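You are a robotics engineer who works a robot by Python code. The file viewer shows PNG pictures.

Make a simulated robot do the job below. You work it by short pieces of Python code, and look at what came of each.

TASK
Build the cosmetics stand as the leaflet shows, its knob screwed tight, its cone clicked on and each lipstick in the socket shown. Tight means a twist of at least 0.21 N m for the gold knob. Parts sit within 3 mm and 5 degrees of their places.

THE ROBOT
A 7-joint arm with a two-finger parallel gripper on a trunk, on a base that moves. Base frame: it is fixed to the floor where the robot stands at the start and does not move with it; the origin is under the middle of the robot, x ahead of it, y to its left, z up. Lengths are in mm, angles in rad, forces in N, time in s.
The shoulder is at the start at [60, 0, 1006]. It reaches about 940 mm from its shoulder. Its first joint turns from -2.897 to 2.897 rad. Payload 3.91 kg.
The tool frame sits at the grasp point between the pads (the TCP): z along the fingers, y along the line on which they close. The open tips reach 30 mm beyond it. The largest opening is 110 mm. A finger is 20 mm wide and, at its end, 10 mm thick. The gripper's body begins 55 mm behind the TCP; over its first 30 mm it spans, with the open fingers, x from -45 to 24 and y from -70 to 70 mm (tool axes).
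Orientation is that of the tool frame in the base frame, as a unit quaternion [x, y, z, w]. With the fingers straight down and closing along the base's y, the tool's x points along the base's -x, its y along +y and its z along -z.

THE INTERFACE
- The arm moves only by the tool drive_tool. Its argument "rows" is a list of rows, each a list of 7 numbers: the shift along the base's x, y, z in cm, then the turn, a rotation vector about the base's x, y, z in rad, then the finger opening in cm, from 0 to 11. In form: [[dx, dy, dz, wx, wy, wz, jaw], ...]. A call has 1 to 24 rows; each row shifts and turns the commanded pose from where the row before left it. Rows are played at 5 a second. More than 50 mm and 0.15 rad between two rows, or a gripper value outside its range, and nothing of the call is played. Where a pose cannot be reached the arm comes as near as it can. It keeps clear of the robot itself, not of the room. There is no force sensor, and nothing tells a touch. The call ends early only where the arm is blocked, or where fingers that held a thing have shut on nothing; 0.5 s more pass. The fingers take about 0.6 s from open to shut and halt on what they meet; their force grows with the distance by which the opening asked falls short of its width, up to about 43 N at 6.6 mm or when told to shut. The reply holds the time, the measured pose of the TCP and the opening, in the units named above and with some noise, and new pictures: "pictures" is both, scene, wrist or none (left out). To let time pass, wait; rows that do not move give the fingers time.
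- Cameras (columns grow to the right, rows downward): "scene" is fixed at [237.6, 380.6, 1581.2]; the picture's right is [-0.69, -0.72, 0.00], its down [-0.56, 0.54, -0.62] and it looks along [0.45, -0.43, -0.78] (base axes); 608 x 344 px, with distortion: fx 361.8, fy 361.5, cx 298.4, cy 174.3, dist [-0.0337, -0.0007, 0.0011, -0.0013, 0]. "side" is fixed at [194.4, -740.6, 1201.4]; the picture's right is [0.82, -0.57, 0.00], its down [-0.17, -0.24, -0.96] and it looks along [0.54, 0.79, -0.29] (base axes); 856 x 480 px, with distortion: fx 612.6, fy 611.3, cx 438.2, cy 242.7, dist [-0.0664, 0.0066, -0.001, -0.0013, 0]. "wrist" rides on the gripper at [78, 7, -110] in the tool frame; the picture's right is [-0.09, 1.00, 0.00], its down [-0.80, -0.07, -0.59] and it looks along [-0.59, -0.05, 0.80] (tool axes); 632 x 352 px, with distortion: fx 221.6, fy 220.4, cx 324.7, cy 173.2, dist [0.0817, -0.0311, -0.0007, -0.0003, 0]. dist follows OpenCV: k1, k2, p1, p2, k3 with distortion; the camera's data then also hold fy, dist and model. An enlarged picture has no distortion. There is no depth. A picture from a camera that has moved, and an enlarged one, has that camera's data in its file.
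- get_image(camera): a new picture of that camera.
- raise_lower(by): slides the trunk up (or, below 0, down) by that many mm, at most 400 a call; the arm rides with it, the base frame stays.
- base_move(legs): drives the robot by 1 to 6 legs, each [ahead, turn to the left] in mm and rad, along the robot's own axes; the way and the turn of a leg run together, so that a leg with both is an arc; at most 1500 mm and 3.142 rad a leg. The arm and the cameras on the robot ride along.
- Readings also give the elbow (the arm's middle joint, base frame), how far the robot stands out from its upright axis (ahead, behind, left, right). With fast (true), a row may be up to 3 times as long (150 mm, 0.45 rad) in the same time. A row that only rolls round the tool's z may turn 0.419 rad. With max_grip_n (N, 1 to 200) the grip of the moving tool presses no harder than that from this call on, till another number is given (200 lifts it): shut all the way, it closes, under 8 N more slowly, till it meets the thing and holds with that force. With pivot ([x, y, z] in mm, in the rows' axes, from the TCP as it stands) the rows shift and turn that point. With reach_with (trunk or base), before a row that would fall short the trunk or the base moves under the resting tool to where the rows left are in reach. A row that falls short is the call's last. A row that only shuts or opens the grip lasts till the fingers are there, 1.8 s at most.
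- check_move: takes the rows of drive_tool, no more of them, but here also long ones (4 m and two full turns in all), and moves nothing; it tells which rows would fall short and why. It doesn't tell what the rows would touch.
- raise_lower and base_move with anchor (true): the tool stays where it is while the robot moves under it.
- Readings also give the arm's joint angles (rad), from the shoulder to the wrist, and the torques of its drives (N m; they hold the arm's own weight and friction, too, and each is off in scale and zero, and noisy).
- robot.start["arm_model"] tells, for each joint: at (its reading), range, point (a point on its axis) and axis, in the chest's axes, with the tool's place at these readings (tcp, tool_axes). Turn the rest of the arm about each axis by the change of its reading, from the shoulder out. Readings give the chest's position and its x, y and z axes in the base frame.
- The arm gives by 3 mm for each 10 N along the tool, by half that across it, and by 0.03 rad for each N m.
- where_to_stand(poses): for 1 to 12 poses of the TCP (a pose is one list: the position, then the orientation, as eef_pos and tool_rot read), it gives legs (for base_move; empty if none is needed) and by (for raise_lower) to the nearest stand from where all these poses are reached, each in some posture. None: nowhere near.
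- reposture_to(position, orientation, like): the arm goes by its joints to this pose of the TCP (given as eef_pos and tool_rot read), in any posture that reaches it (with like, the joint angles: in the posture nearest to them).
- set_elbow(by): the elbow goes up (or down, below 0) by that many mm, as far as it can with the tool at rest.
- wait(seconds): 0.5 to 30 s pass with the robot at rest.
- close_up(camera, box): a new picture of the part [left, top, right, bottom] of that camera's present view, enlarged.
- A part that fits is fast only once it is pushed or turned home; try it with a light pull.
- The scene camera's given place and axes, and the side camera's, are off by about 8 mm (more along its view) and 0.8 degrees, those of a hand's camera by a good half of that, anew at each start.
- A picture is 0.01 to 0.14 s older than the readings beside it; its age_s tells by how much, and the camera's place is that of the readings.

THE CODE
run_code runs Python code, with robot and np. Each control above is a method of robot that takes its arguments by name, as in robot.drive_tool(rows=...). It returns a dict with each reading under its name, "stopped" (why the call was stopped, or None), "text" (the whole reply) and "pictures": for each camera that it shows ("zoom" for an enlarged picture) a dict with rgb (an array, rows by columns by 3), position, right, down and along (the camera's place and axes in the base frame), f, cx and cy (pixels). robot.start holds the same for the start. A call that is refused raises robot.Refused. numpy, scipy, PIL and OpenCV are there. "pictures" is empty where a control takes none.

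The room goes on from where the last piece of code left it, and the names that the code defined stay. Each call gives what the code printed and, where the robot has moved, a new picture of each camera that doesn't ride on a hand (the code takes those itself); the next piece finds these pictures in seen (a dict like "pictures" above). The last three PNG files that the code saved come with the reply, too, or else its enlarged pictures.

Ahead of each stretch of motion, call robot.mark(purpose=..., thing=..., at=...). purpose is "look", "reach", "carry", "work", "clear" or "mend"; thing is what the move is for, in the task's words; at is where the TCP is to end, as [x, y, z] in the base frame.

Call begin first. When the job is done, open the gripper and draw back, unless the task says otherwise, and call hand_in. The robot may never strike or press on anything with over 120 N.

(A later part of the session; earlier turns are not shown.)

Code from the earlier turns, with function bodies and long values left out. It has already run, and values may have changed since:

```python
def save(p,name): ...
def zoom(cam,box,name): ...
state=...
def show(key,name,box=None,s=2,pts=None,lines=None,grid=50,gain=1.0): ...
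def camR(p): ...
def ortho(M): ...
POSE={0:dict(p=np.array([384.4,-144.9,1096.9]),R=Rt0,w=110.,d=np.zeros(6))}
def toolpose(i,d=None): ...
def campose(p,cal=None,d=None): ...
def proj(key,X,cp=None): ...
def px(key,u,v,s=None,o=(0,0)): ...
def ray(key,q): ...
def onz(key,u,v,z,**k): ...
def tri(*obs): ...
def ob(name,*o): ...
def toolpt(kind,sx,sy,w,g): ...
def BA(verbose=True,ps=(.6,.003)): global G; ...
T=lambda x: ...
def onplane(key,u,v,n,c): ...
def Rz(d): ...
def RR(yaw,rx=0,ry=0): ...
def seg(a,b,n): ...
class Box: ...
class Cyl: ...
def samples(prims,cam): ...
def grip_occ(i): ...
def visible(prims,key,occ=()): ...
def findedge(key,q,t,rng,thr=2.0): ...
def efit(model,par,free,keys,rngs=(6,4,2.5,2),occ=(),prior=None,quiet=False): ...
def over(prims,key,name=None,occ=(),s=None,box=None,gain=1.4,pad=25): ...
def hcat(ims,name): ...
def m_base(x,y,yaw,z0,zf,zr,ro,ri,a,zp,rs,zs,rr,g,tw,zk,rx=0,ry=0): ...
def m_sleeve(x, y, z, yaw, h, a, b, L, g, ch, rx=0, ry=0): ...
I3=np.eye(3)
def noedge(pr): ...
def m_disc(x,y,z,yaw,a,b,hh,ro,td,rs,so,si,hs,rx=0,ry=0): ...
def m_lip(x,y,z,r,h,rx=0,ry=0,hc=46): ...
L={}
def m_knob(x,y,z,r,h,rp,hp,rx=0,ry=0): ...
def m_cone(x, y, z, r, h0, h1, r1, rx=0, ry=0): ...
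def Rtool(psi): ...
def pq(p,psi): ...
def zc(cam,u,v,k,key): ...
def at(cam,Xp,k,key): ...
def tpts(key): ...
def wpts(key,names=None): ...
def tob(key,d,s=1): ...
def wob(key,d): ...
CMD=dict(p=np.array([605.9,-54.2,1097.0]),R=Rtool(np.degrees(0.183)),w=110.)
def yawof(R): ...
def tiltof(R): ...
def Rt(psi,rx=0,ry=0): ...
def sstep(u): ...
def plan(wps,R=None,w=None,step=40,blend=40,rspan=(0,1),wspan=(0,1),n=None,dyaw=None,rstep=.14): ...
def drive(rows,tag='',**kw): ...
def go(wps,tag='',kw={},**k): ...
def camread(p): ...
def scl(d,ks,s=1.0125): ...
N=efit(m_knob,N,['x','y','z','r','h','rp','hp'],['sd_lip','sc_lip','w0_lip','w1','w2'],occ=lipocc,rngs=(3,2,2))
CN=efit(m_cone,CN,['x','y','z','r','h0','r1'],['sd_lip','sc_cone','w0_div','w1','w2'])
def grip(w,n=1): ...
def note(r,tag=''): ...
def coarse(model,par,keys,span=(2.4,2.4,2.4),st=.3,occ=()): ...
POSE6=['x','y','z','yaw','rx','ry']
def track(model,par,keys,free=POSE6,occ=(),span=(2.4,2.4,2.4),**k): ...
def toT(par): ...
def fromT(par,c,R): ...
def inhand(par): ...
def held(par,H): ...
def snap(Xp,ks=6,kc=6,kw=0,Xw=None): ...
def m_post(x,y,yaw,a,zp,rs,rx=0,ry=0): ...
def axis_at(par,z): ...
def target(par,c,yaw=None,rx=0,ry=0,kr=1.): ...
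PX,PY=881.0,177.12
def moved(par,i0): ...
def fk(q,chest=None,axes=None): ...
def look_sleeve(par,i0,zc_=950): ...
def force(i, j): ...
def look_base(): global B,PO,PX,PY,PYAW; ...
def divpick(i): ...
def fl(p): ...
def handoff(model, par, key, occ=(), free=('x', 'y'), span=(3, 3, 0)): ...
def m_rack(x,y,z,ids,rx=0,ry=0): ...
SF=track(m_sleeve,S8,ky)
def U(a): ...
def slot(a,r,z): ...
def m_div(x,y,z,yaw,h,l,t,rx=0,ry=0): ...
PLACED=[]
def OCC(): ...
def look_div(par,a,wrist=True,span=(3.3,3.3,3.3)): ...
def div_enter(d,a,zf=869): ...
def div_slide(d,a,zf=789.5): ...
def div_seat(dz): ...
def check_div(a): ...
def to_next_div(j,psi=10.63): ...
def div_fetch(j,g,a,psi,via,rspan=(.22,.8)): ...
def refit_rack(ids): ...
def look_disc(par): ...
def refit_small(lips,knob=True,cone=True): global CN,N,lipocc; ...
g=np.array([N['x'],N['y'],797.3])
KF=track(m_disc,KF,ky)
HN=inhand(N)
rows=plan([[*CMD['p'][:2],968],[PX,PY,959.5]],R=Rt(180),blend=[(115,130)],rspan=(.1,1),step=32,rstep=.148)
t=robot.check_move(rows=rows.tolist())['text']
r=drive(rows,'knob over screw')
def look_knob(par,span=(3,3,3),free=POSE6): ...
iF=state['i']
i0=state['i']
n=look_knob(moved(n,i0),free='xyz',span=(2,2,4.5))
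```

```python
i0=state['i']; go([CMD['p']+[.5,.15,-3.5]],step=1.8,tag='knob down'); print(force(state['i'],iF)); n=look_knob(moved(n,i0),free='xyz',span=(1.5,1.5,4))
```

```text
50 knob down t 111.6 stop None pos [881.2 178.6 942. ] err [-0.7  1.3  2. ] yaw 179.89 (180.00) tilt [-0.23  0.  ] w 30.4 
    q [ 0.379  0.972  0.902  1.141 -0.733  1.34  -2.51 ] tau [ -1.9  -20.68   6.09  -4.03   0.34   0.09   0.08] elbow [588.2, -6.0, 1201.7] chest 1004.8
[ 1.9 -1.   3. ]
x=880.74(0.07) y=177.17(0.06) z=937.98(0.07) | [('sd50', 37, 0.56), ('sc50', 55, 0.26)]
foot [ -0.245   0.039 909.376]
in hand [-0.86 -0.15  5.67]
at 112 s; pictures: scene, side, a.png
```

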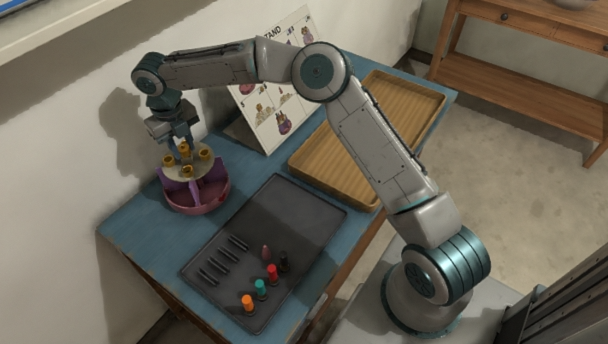

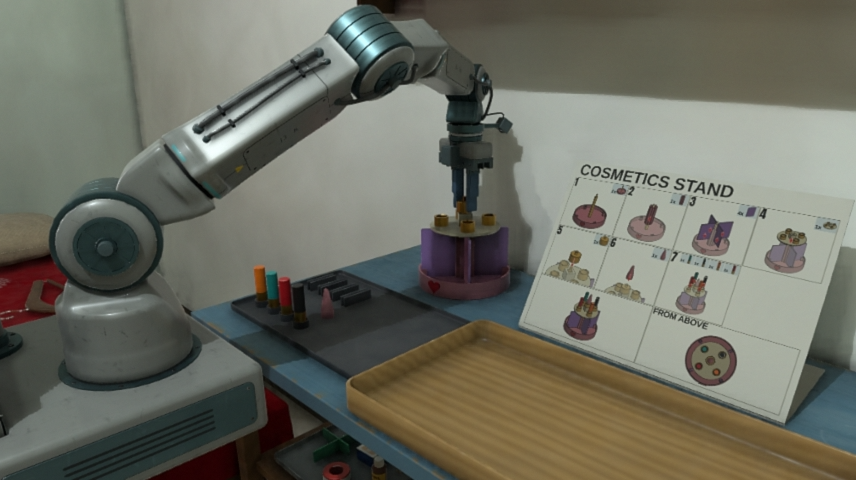

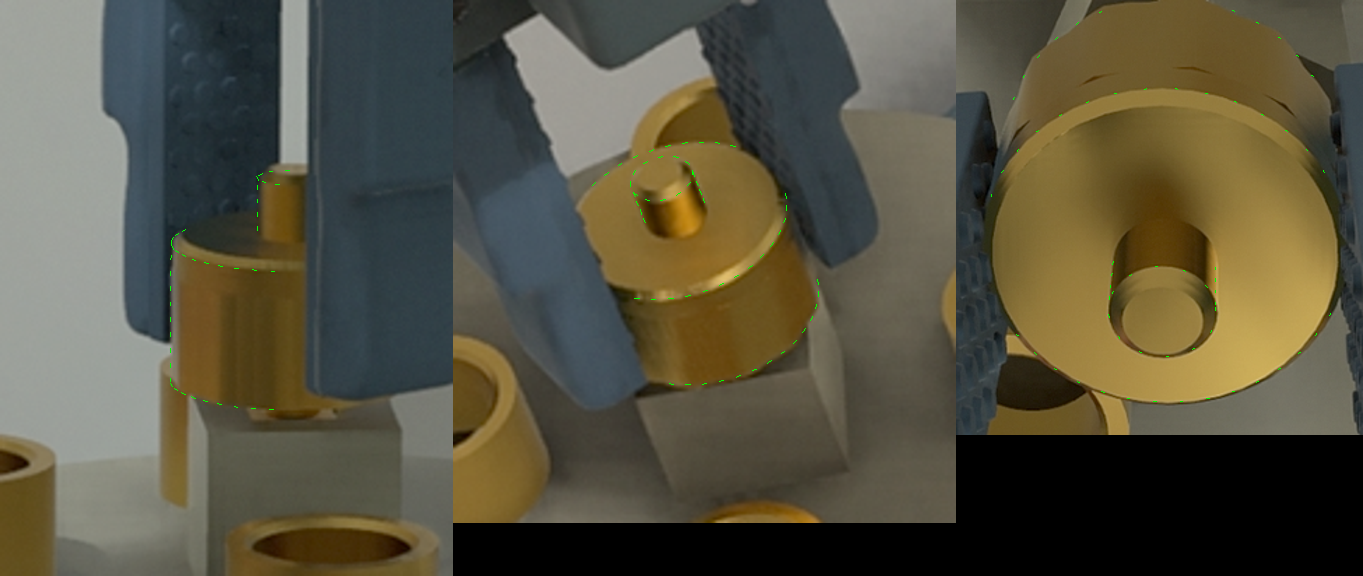

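```python
robot.mark(purpose='work',thing='gold knob',at=fl([PX,PY,938]))
def turn(deg,dz=0,rate=.14,tag='turn',off=None,dxy=(0,0),**kw):
    a=-np.radians(deg); m=int(np.ceil(abs(a)/rate)); rows=[]; v=CMD['R']@np.array(off if off is not None else [0,0,0.])
    for j in range(m):
        v2=Rz(np.degrees(a/m))@v; s=(v-v2)+np.r_[dxy,dz]/m; v=v2; rows.append([*(s/10),0,0,a/m,CMD['w']/10])
    return drive(rows,tag,**kw)
turn(120,dz=-1.0,off=[-.6,-.1,0],dxy=(.1,-.15)); print(force(state['i'],iF)); n=look_knob(n,free='xyz',span=(1.5,1.5,2.4))
```

```text
51 turn t 115.0 stop None pos [881.1 178.4 941.6] err [0.1 1.6 2.6] yaw 60.16 (60.00) tilt [0.1  0.06] w 30.4 
    q [ 0.206  0.853  0.496  1.145 -0.387  1.23  -0.595] tau [ -1.31 -18.55   3.05  -3.64   0.49   0.88   0.02] elbow [570.0, 39.2, 1233.3] chest 1005.0
[4.6 1.3 5.1]
x=881.73(0.08) y=177.96(0.07) z=937.36(0.05) | [('sd51', 47, 0.33), ('sc51', 19, 0.43)]
foot [  0.747   0.83  908.759]
in hand [-0.36 -0.06  4.59]
at 115 s; pictures: scene, side, a.png
```

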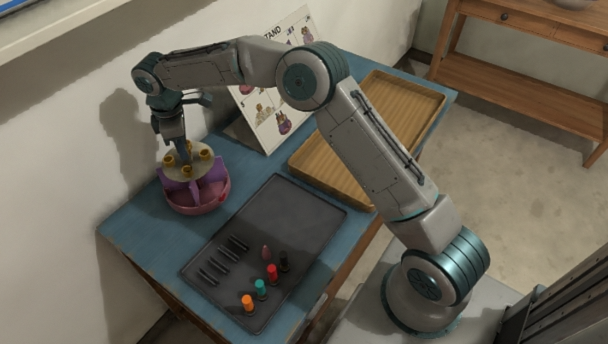

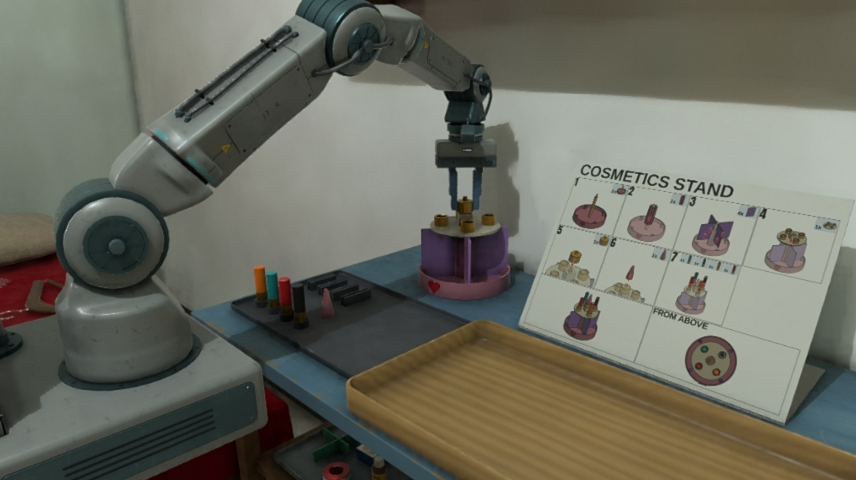

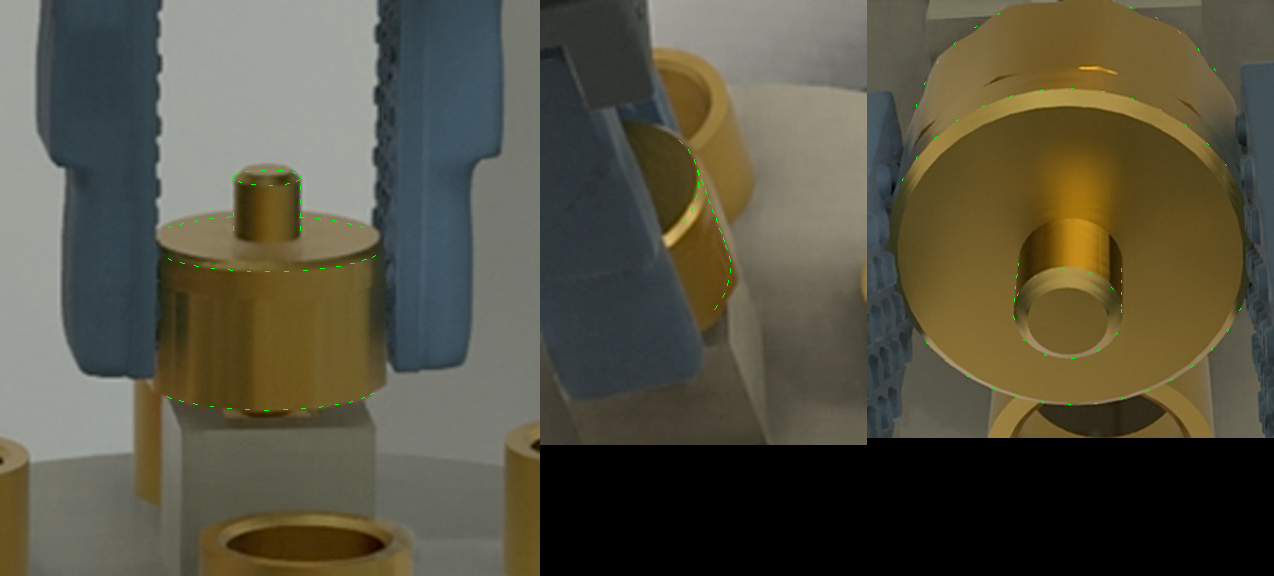

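```python
def knob_state(img=True):
    global n
    kb=look_base(); ky=snap([PX,PY,920],6,6,5); kw='w%d'%state['i']
    m=lambda s,z: m_knob(**{**N,'x':PX+s*.8,'y':PY-s*.6,'z':z,'rx':0,'ry':0})
    n=coarse(m_knob,{**n,'x':PX,'y':PY},[ky[0]],span=(0,0,1.8),st=.1); f=efit(m,dict(s=0,z=n['z']),['s','z'],[ky[0]],rngs=(2,2)); n['z']=f['z']; print('gap %.2f'%(f['z']-28.6-KF['z']))
    if img: hcat([over(m(**f),ky[0],box='auto',s=2.6,pad=60),show(kw,None,s=1.3,gain=1.3,grid=0)],'a.png')
def OCC(): return noedge(m_sleeve(**SF)+[p for d in PLACED for p in m_div(**d)]+m_disc(**KF))
turn(8,dxy=(.5,.15),dz=-.2); r=turn(202,rate=.3); print(force(state['i'],iF)); knob_state(); print(r['text'])
```

```text
52 turn t 115.5 stop None pos [881.1 178.3 941.6] err [-0.4  1.4  2.8] yaw 52.31 (52.00) tilt [ 0.41 -0.05] w 30.4 
    q [ 0.209  0.852  0.497  1.15  -0.387  1.225 -0.457] tau [ -1.16 -18.38   2.85  -2.71   0.54   1.27   0.05] elbow [569.1, 39.6, 1231.3] chest 1004.8
53 turn t 118.2 stop None pos [881.6 176.3 941.4] err [ 0.1 -0.6  2.6] yaw -149.51 (-150.00) tilt [-0.08 -0.14] w 30.4 
    q [-0.199  0.819 -0.281  1.15   0.218  1.197  2.719] tau [  0.26 -19.99  -2.43  -4.19  -0.33   1.09   0.06] elbow [543.6, 135.4, 1241.5] chest 1004.4
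[ 4.9  5.9 -2. ]
x=880.72(0.03) y=176.95(0.03) yaw=59.54(0.06) rx=-0.00(0.02) ry=0.02(0.02) | [('sdb53', 231, 0.16), ('scb53', 227, 0.3)]
s=-0.11(0.06) z=936.97(0.05) | [('sd53', 46, 0.26)]
gap 2.75
time: 118.2
eef_pos: [881.6, 176.3, 941.4]
tool_rot: [0.965, 0.263, 0.001, 0.001]
gripper_width: 30.4
joint angles: [-0.199, 0.819, -0.281, 1.15, 0.218, 1.197, 2.719]
joint torques: [0.26, -19.99, -2.43, -4.19, -0.33, 1.09, 0.06]
elbow: [543.6, 135.4, 1241.5]
joints allow a turn about the tool's z of: [0.524, -6.283]
trunk travel left (down, up): [-451.0, 159.0]
robot x, y, heading: [203.0, 21.7, 0.182]
stands out: [799.0, 250.0, 258.0, 258.0]
chest position: [200.9, 18.3, 1004.4]
chest axes: [[0.9832, 0.1827, -0.0003], [-0.1827, 0.9832, -0.0002], [0.0002, 0.0003, 1.0]]
at 118 s; pictures: scene, side, a.png
```

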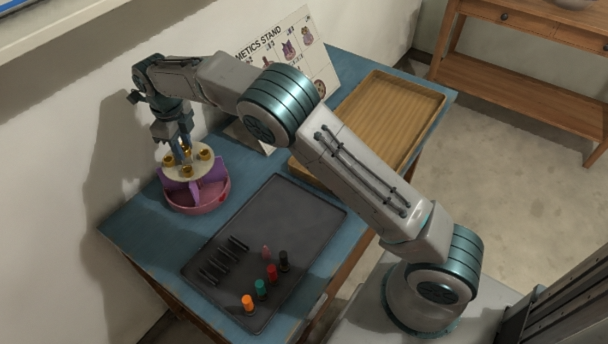

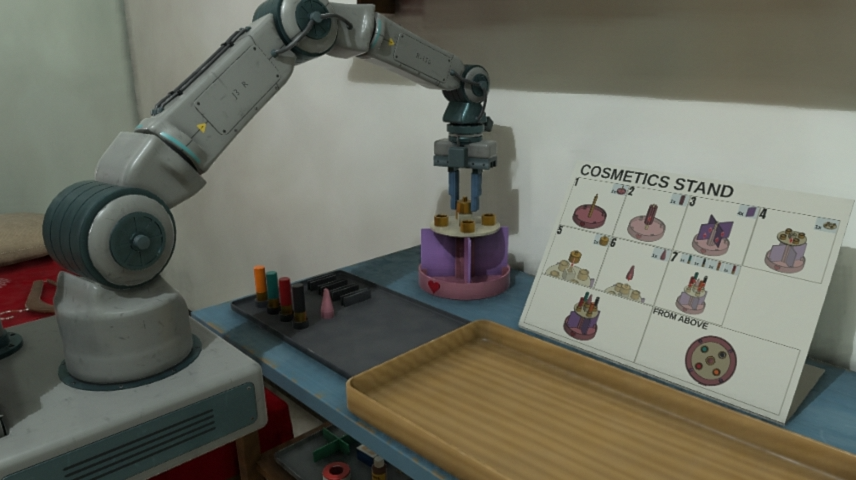

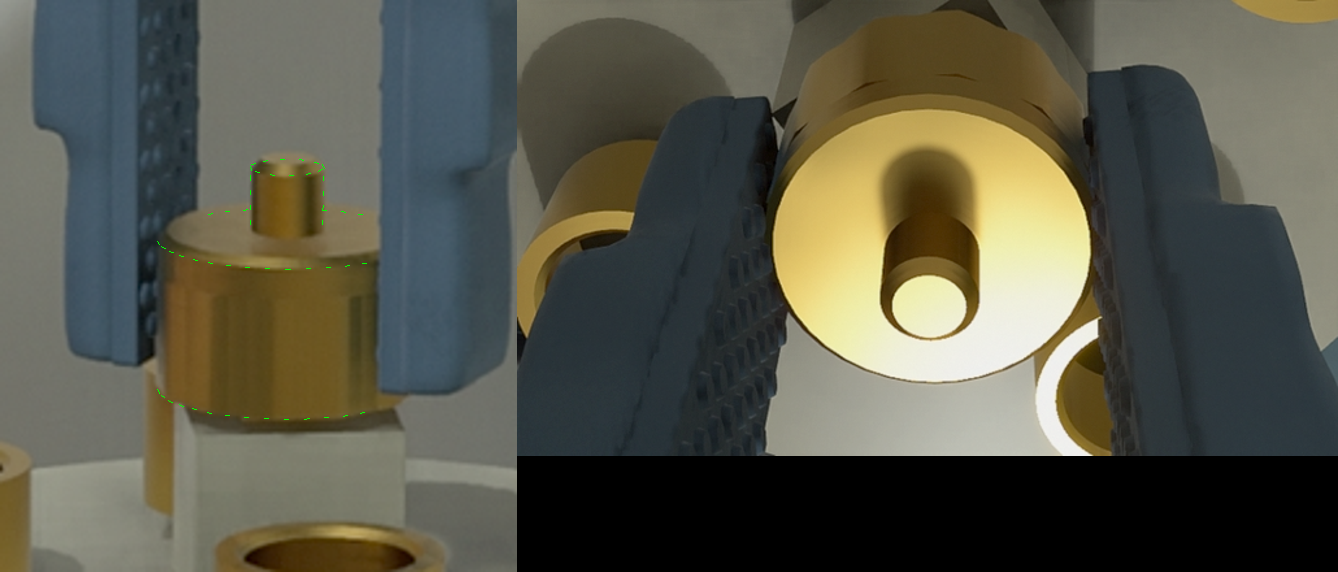

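```python
def rollrows(deg,w,dz=0,rate=.4,dxy=(0,0)):
    a=-np.radians(deg)
    for m in range(1,25):
        k=np.arange(m)+.5; v=np.minimum(1,np.minimum(k,m-k)/min(1.5,m/3+.01)); v/=v.sum()
        if abs(a)*v.max()<=rate: break
    return np.c_[v*dxy[0]/10,v*dxy[1]/10,v*dz/10,0*v,0*v,v*a,0*v+w/10]
def stroke(deg,w,dz,rate,tag,pre=None,post=None,dxy=(0,0),**kw):
    pre=np.zeros((0,7)) if pre is None else pre; post=np.zeros((0,7)) if post is None else post
    try: return drive(np.r_[pre,rollrows(deg,w,dz,rate,dxy),post],tag,**kw)
    except robot.Refused as ex:
        print('refused',ex); s=np.sign(deg)*8
        return drive(np.r_[pre,[[dxy[0]/10,dxy[1]/10,dz/10,0,0,-np.radians(s),w/10]],rollrows(deg-s,w,0,rate),post],tag,**kw)
stroke(-330,42,1.8,.4,'rewind',pre=grip(42),dxy=(-.4,0)); iF=state['i']; knob_state()
```

```text
54 rewind t 122.2 stop None pos [881.  178.3 940.6] err [-0.1  1.4  0. ] yaw -179.89 (180.00) tilt [-0.23 -0.  ] w 41.7 
    q [ 0.375  0.97   0.894  1.145 -0.726  1.335 -2.515] tau [ -0.21 -22.11   6.28  -5.72   0.06  -0.14   0.08] elbow [584.1, -3.0, 1199.7] chest 1004.2
x=880.70(0.03) y=176.96(0.03) yaw=59.63(0.05) rx=-0.00(0.02) ry=0.02(0.02) | [('sdb54', 235, 0.15), ('scb54', 238, 0.26)]
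s=-0.11(0.06) z=937.12(0.07) | [('sd54', 44, 0.32)]
gap 2.89
at 122 s; pictures: scene, side, a.png
```

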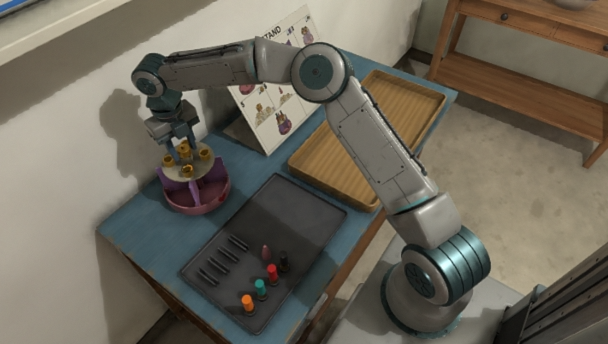

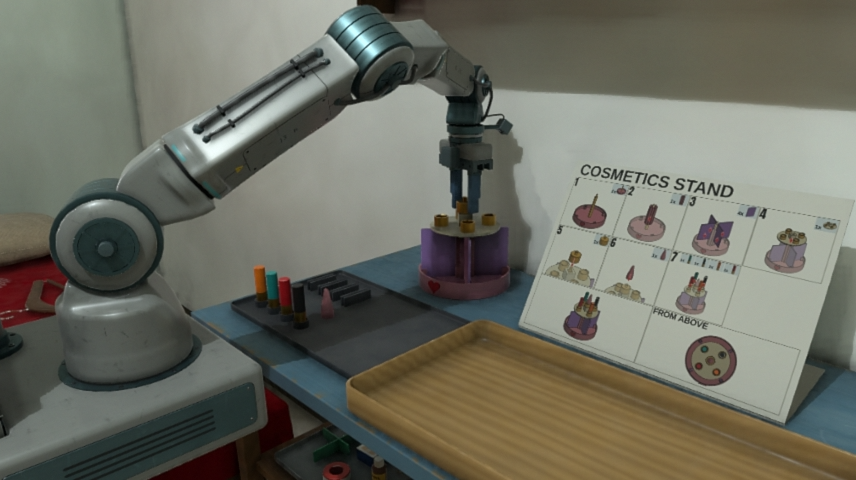

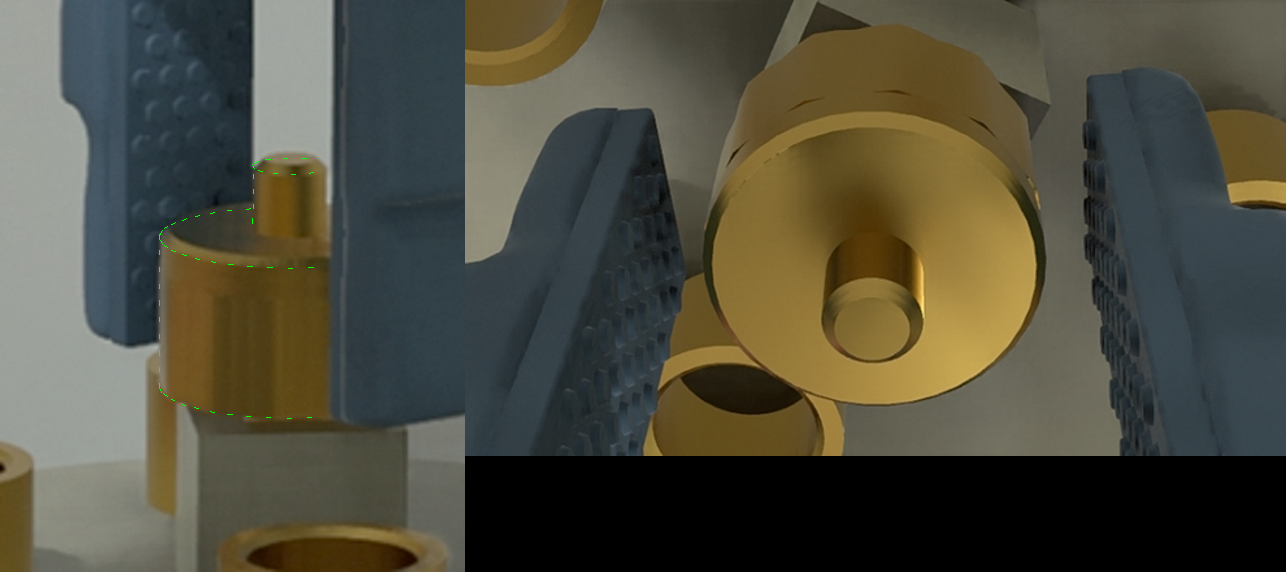

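```python
stroke(330,0,-1.8,.33,'stroke2',pre=grip(0)); knob_state()
```

```text
55 stroke2 t 127.3 stop None pos [880.1 178.2 938. ] err [-1.   1.3 -0.8] yaw -149.87 (-150.00) tilt [-0.11 -0.03] w 30.5 
    q [-0.188  0.822 -0.257  1.148  0.199  1.196  2.74 ] tau [ -0.49 -22.04  -1.48  -7.61   0.2   -0.15   0.01] elbow [546.5, 131.7, 1238.6] chest 1004.5
x=880.69(0.03) y=176.94(0.03) yaw=59.53(0.06) rx=0.00(0.02) ry=0.03(0.02) | [('sdb55', 228, 0.14), ('scb55', 231, 0.28)]
s=-0.10(0.06) z=935.92(0.05) | [('sd55', 43, 0.19)]
gap 1.70
at 127 s; pictures: scene, side, a.png
```

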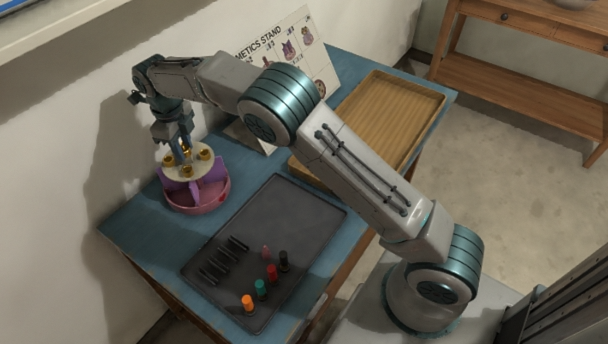

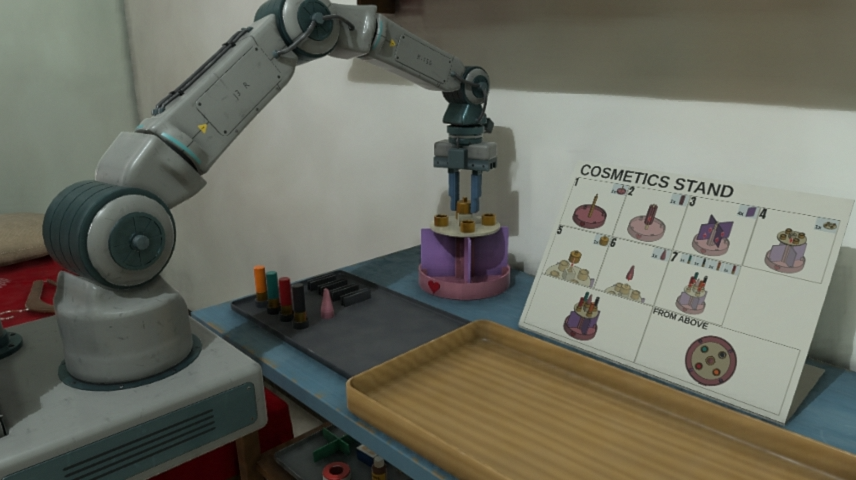

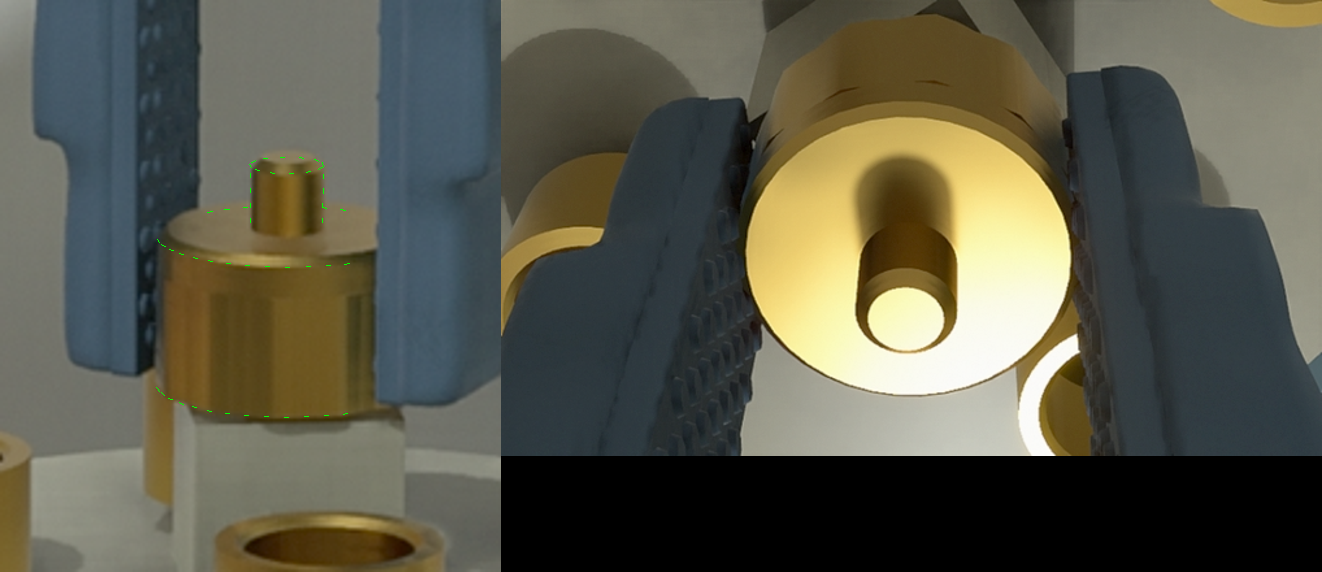

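```python
stroke(-330,42,1.4,.4,'rewind',pre=grip(42))
stroke(240,0,-1.6,.33,'stroke3',pre=grip(0)); knob_state()
```

```text
56 rewind t 131.3 stop None pos [880.2 176.3 940. ] err [-0.9 -0.6 -0.2] yaw -179.89 (180.00) tilt [-0.23  0.23] w 41.6 
    q [ 0.389  0.979  0.92   1.15  -0.747  1.342 -2.506] tau [ -0.23 -22.06   6.44  -5.48   0.09  -0.07   0.06] elbow [589.6, -9.8, 1197.3] chest 1005.4
57 stroke3 t 135.4 stop None pos [882.3 176.8 938.8] err [ 1.2 -0.1  0.2] yaw -60.16 (-60.00) tilt [-0.06 -0.1 ] w 30.9 
    q [-0.014  0.806  0.066  1.154 -0.054  1.178  1.312] tau [ -1.66 -22.28   1.37  -5.91   0.55   0.85   0.07] elbow [555.7, 91.6, 1240.2] chest 1005.7
x=880.66(0.03) y=176.91(0.03) yaw=59.58(0.05) rx=0.00(0.02) ry=0.02(0.02) | [('sdb57', 233, 0.16), ('scb57', 239, 0.28)]
s=0.10(0.07) z=935.21(0.08) | [('sd57', 27, 0.3)]
gap 0.98
at 135 s; pictures: scene, side, a.png
```

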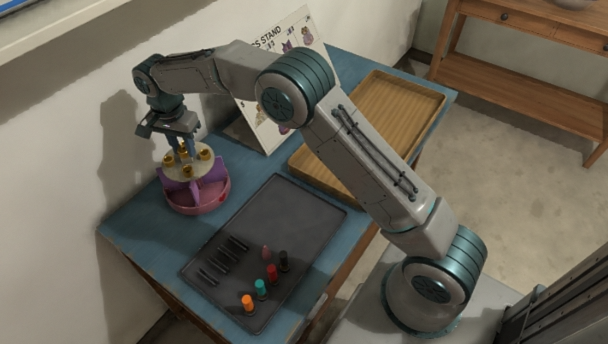

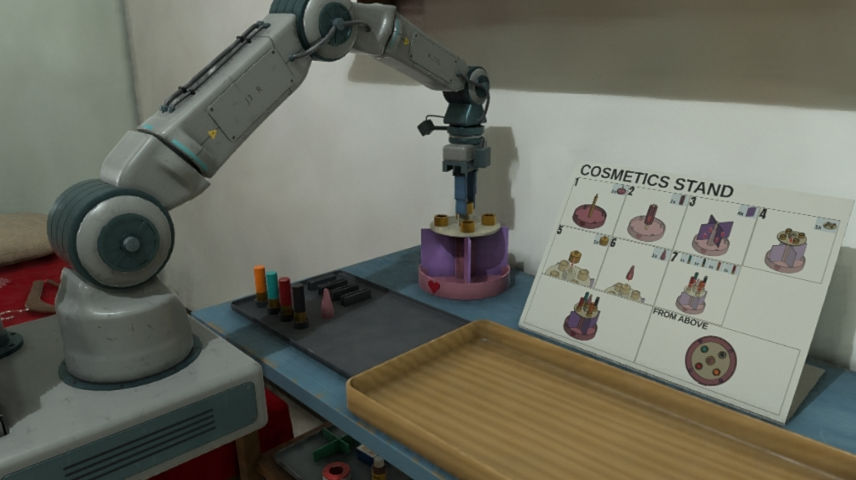

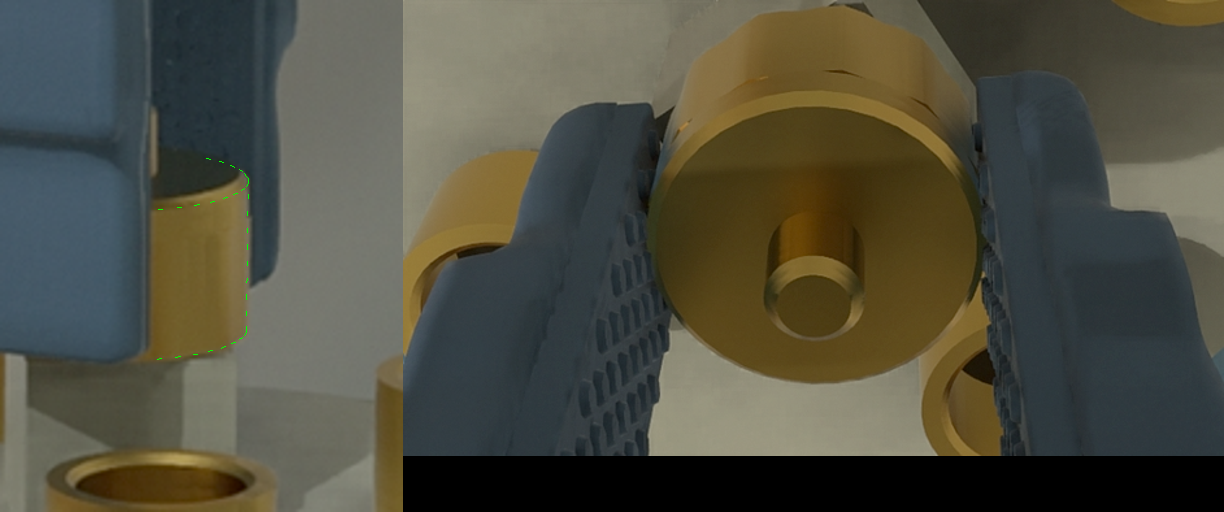

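```python
stroke(90,0,-.5,.25,'stroke3b',dxy=(.2,0)); knob_state()
t7=np.array([POSE[i]['tau'][6] for i in POSE if i]); print(t7.mean(),t7.std())
```

```text
58 stroke3b t 137.3 stop None pos [880.3 177.  938.2] err [-1.   0.1  0.1] yaw -150.45 (-150.00) tilt [-0.25  0.05] w 30.9 
    q [-0.19   0.819 -0.26   1.155  0.201  1.192  2.742] tau [ -2.52 -21.38  -0.19  -6.94   0.63   0.4    0.06] elbow [545.5, 129.5, 1239.7] chest 1005.0
x=880.66(0.03) y=176.91(0.03) yaw=59.58(0.05) rx=-0.01(0.02) ry=0.02(0.02) | [('sdb58', 231, 0.15), ('scb58', 236, 0.28)]
s=-0.14(0.11) z=934.73(0.05) | [('sd58', 45, 0.37)]
gap 0.51
0.020000000000000004 0.03537971364964723
at 137 s; pictures: scene, side, a.png
```

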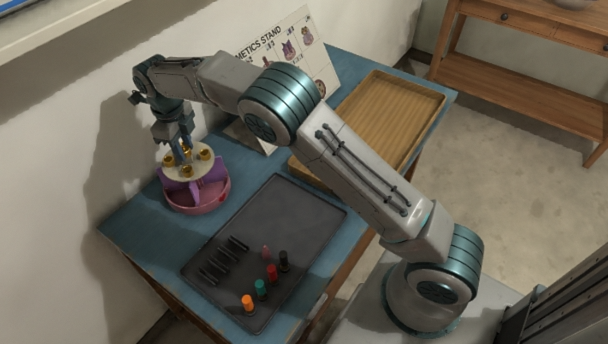

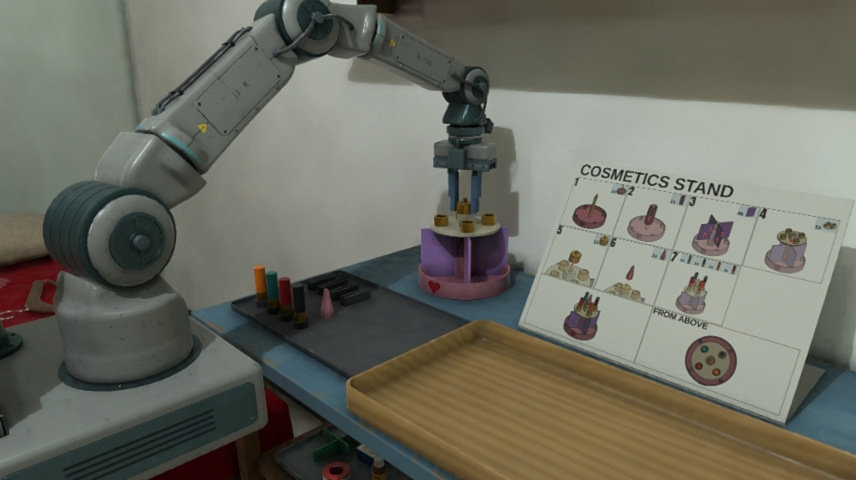

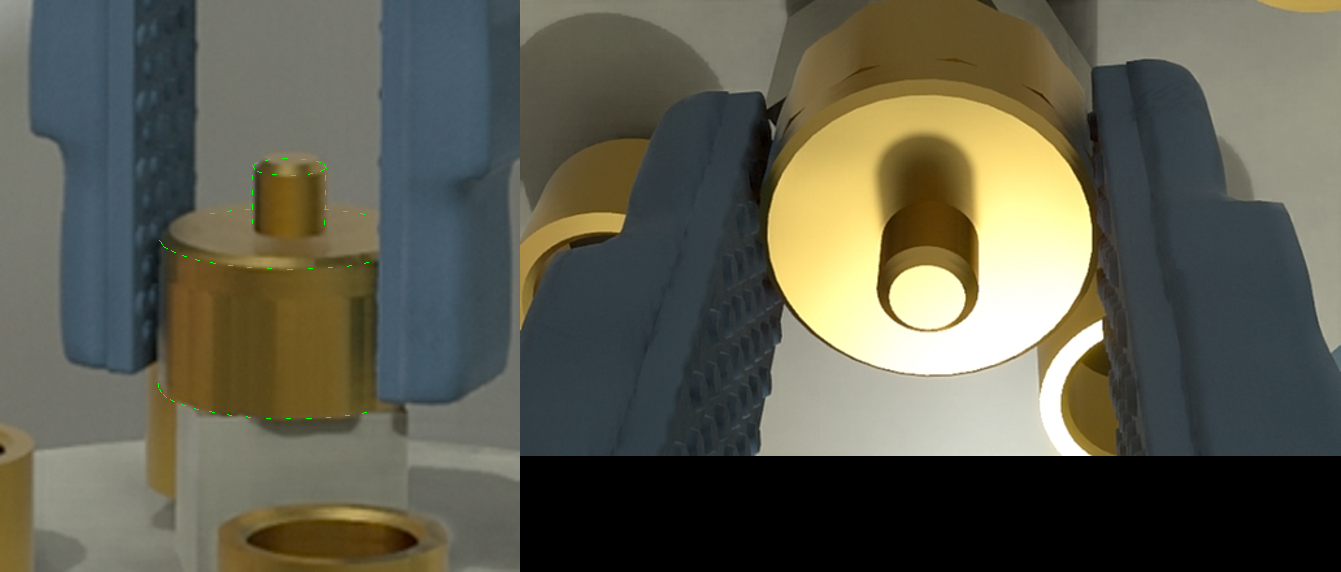

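```python
stroke(-300,42,1.6,.4,'rewind',pre=grip(42),dxy=(-.3,0))
stroke(80,0,-1.6,.25,'stroke4',pre=grip(0))
for _ in range(7):
    if POSE[state['i']]['tau'][6]>.125: break
    stroke(18,0,-.07,.18,'step')
knob_state()
```

```text
59 rewind t 141.2 stop None pos [880.9 176.  939.4] err [-0.1 -0.9 -0.3] yaw 150.09 (150.00) tilt [-0.05  0.25] w 42.2 
    q [ 0.349  0.941  0.812  1.152 -0.653  1.304 -2.028] tau [ -0.87 -22.25   5.57  -6.26   0.11  -0.12   0.07] elbow [582.8, 2.7, 1211.3] chest 1005.8
60 stroke4 t 143.6 stop None pos [881.6 177.  938.6] err [0.6 0.1 0.5] yaw 69.89 (70.00) tilt [0.09 0.07] w 30.7 
    q [ 0.23   0.869  0.543  1.148 -0.428  1.232 -0.745] tau [  1.1  -20.9    1.98  -6.78  -0.41   0.48   0.08] elbow [572.9, 36.4, 1226.4] chest 1006.9
61 step t 144.5 stop None pos [881.7 176.9 938.6] err [ 0.7 -0.   0.6] yaw 52.31 (52.00) tilt [0.21 0.1 ] w 30.7 
    q [ 0.197  0.855  0.475  1.15  -0.372  1.218 -0.469] tau [  1.46 -19.62   1.05  -6.1   -0.39   0.42   0.26] elbow [569.7, 40.1, 1231.9] chest 1007.0
x=880.64(0.03) y=176.90(0.03) yaw=59.59(0.05) rx=0.01(0.02) ry=0.03(0.02) | [('sdb61', 231, 0.15), ('scb61', 237, 0.28)]
s=0.05(0.08) z=934.50(0.05) | [('sd61', 52, 0.39)]
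gap 0.28
at 144 s; pictures: scene, side, a.png
```

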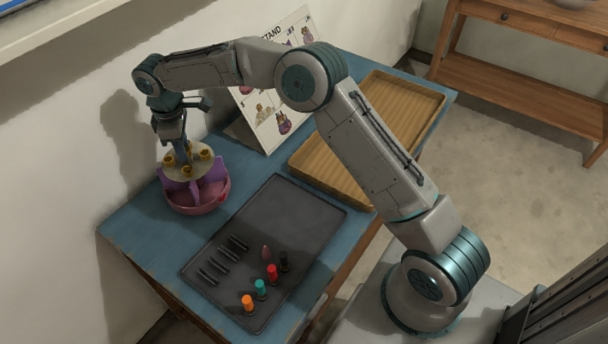

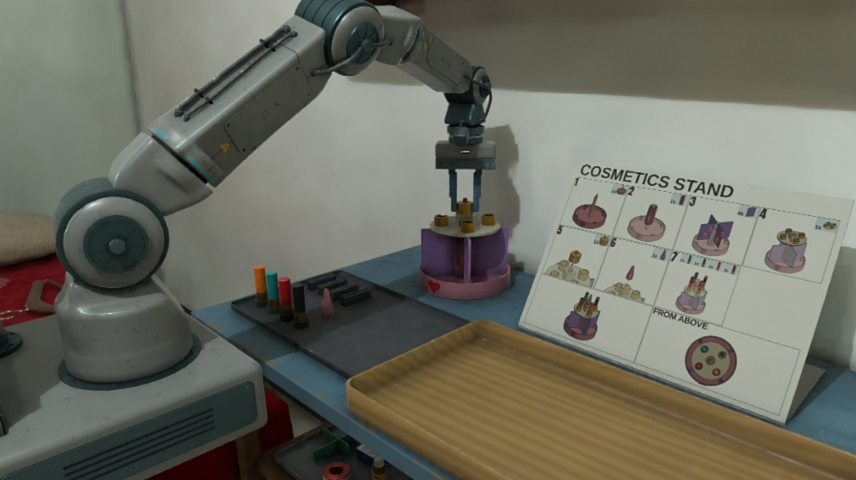

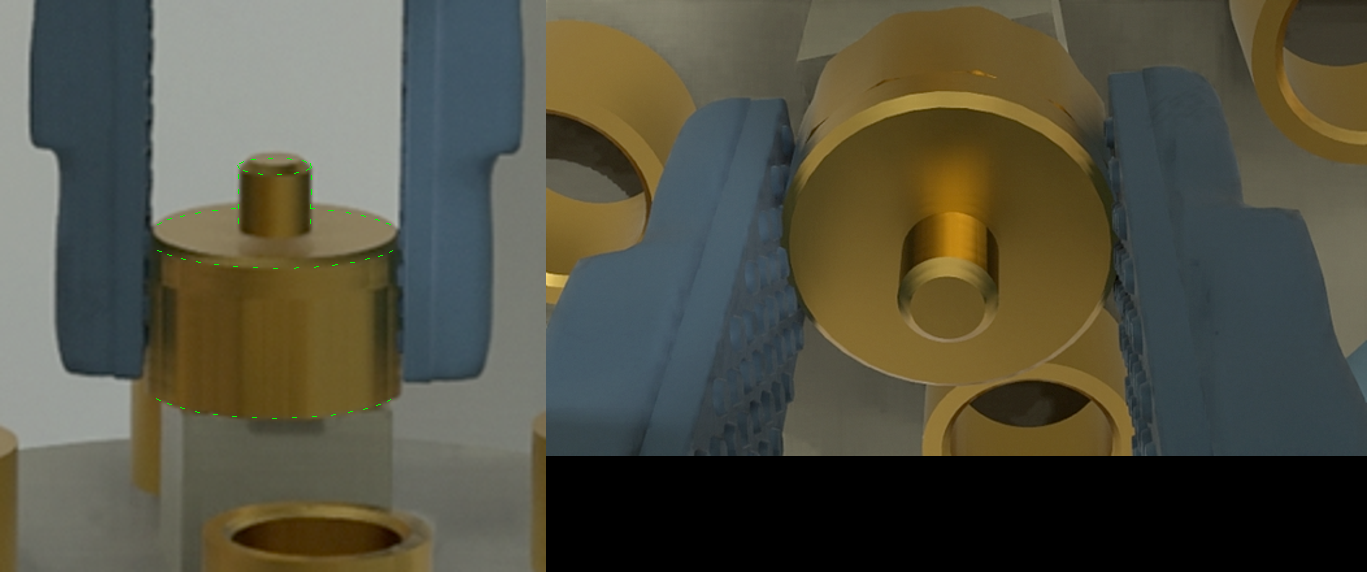

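```python
drive([[0,0,-.08,0,0,-.03,0],[0,0,-.02,0,0,-.035,0],[0,0,0,0,0,-.025,0]],'tighten'); knob_state()
```

```text
62 tighten t 145.3 stop None pos [881.6 176.8 938.6] err [ 0.6 -0.1  1.6] yaw 47.39 (46.84) tilt [ 0.5  -0.28] w 30.7 
    q [ 0.19   0.846  0.456  1.157 -0.354  1.206 -0.391] tau [  1.79 -18.34   1.02  -3.88  -0.08   1.16   0.34] elbow [569.1, 45.4, 1231.7] chest 1007.0
x=880.63(0.03) y=176.90(0.03) yaw=59.58(0.05) rx=0.01(0.02) ry=0.03(0.02) | [('sdb62', 232, 0.16), ('scb62', 234, 0.28)]
s=0.05(0.08) z=934.49(0.05) | [('sd62', 49, 0.35)]
gap 0.26
at 145 s; pictures: scene, side, a.png
```

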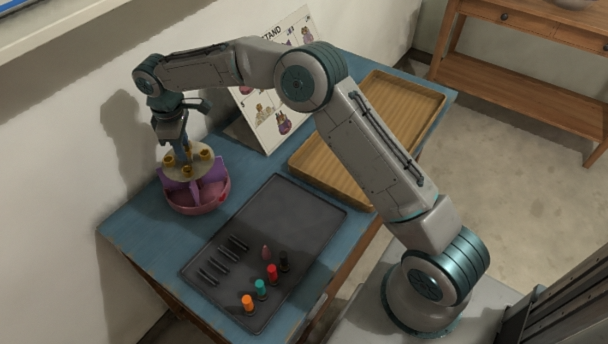

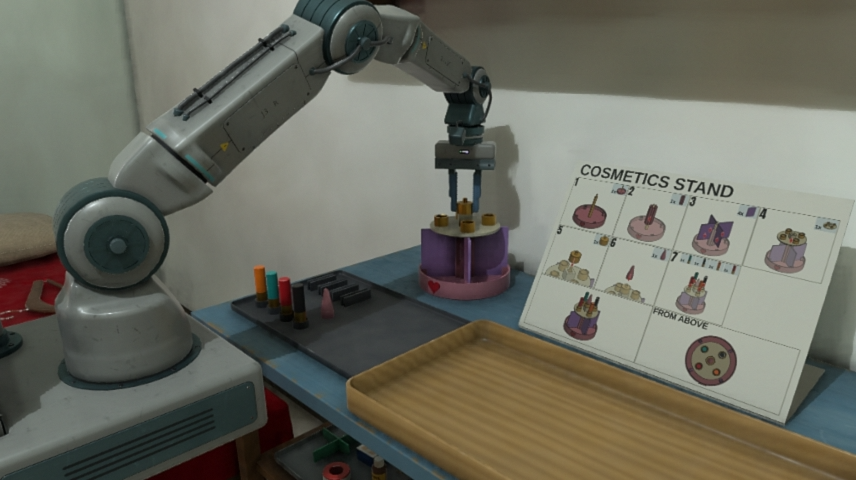

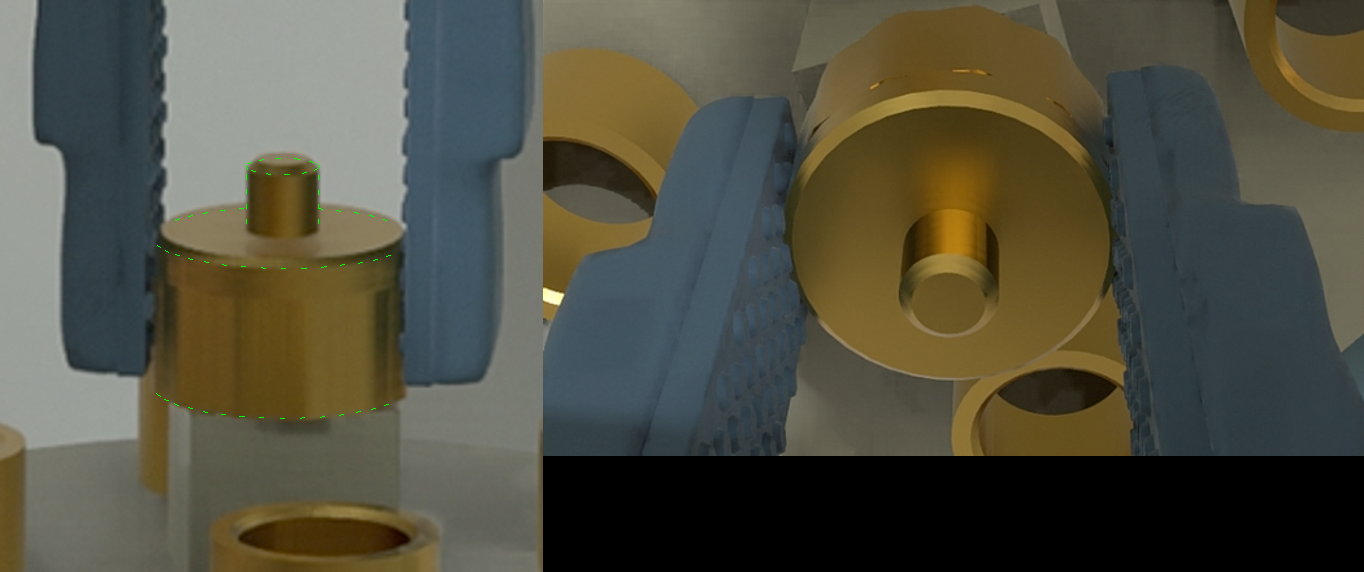

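```python
drive([[0,0,0,0,0,-.035,0],[0,0,0,0,0,-.035,0]],'tighten'); knob_state()
```

```text
63 tighten t 146.0 stop None pos [881.6 176.7 938.5] err [ 0.6 -0.2  1.5] yaw 43.69 (42.83) tilt [ 0.19 -0.17] w 30.7 
    q [ 0.195  0.85   0.469  1.154 -0.367  1.213 -0.319] tau [  0.79 -19.17   1.44  -5.02  -0.03   1.1    0.4 ] elbow [568.1, 43.9, 1233.8] chest 1006.5
x=880.62(0.03) y=176.90(0.03) yaw=59.58(0.06) rx=0.01(0.02) ry=0.03(0.02) | [('sdb63', 231, 0.17), ('scb63', 236, 0.26)]
s=0.03(0.07) z=934.46(0.05) | [('sd63', 46, 0.31)]
gap 0.24
at 146 s; pictures: scene, side, a.png
```

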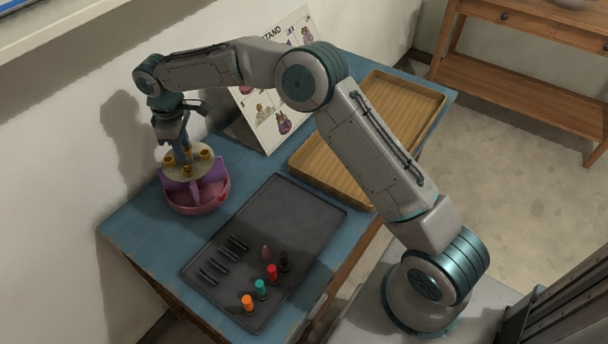

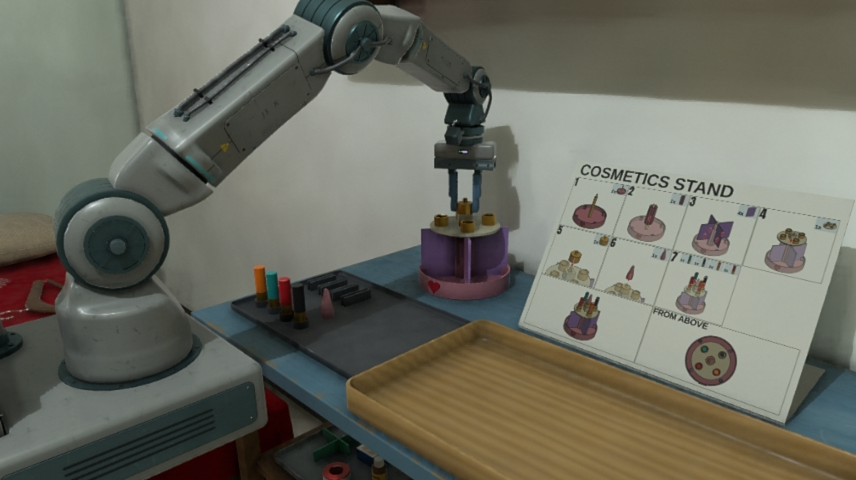

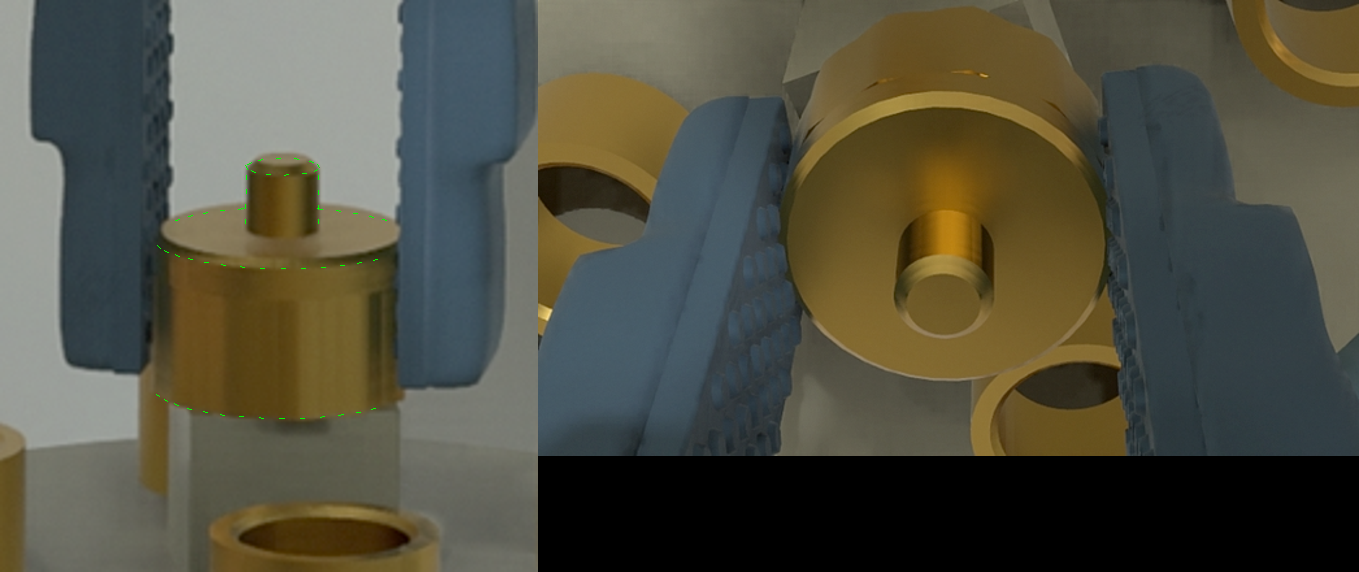

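```python
refit_small(list(L),knob=False)
robot.mark(purpose='clear',thing='gold knob',at=fl(CMD['p']+[0,0,12]))
drive([[0,0,.15,0,0,0,4.2],[0,0,0,0,0,0,4.2],[0,0,0,0,0,0,4.2],[0,0,1.1,0,0,0,4.2]],'release')
g=np.array([CN['x'],CN['y'],796.8]); robot.mark(purpose='reach',thing='cone',at=fl(g))
go([[*CMD['p'][:2],1000],[g[0],g[1],935],[g[0],g[1],853]],R=Rt(20),w=34,blend=[(28,60),(100,45)],rspan=(.2,.85),wspan=(.3,.7),step=36,tag='above cone')
i=state['i']; at('wrist',[g[0],g[1],790],4,'w%d'%i)
e,f=handoff(m_cone,CN,'w%d'%i,free='xy',span=(3,3,0)); over(m_cone(**f),'w%d'%i,'a.png',s=1.5)
ky=snap([PX,PY,905],6,6); KF=track(m_disc,KF,ky,occ=[Cyl([PX,PY,0],I3,16,906,935,edges=False)]); NF=track(m_knob,{**n,'x':PX,'y':PY,'rx':0,'ry':0},ky,free='xyz',span=(1,1,1)); print(PX,PY)
hcat([over(m_knob(**NF),ky[0],box='auto',s=2.6,pad=70),over(m_knob(**NF),ky[1],box='auto',s=3,pad=55)],'b.png')
```

```text
x=508.45(0.06) y=288.52(0.06) z=837.74(0.06) rx=0.12(0.13) ry=-0.00(0.12) | [('t1', 38, 0.12), ('t2', 56, 0.09)]
x=515.92(0.07) y=247.26(0.07) z=837.82(0.08) rx=0.26(0.15) ry=-0.07(0.12) | [('t1', 54, 0.33), ('t2', 58, 0.23)]
x=523.78(0.06) y=206.02(0.07) z=837.73(0.06) rx=0.17(0.13) ry=0.10(0.10) | [('t1', 52, 0.32), ('t2', 57, 0.18)]
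x=531.53(0.06) y=164.82(0.09) z=837.57(0.08) rx=-0.19(0.22) ry=0.06(0.12) | [('t1', 50, 0.15), ('t2', 57, 0.25)]
x=585.11(0.03) y=175.58(0.04) z=764.10(0.07) | [('t1', 64, 0.12), ('t2', 63, 0.1)]
64 release t 147.3 stop None pos [880.7 177.6 948.8] err [-0.3  0.7 -0.7] yaw 42.67 (42.83) tilt [ 0.15 -0.07] w 41.4 
    q [ 0.194  0.838  0.466  1.147 -0.358  1.232 -0.305] tau [ -0.26 -21.82   3.44  -7.48   0.04   0.1   -0.02] elbow [563.3, 43.1, 1234.5] chest 1006.5
65 above cone t 150.6 stop None pos [584.7 175.6 852.7] err [-0.4  0.  -0.3] yaw 20.04 (20.00) tilt [0.19 0.27] w 34.5 
    q [ 0.138  0.37   0.424  2.323 -0.309  0.501  0.367] tau [ -0.9  -11.65   1.41  -4.08  -0.06  -0.08   0.06] elbow [427.5, 55.1, 1348.6] chest 1005.3
x=586.11(0.07) y=175.30(0.03) | [('w65', 62, 0.35)]
hand is off by [-1.04  0.28  0.  ]
x=880.78(0.03) y=176.62(0.02) z=905.65(0.03) yaw=59.42(0.04) rx=-0.14(0.03) ry=0.11(0.03) | [('sd65', 285, 0.32), ('sc65', 315, 0.28)]
x=880.64(0.05) y=176.99(0.04) z=934.32(0.05) | [('sd65', 74, 0.44), ('sc65', 94, 0.32)]
880.671146492716 176.89595419469345
at 151 s; pictures: scene, side, a.png, b.png
```

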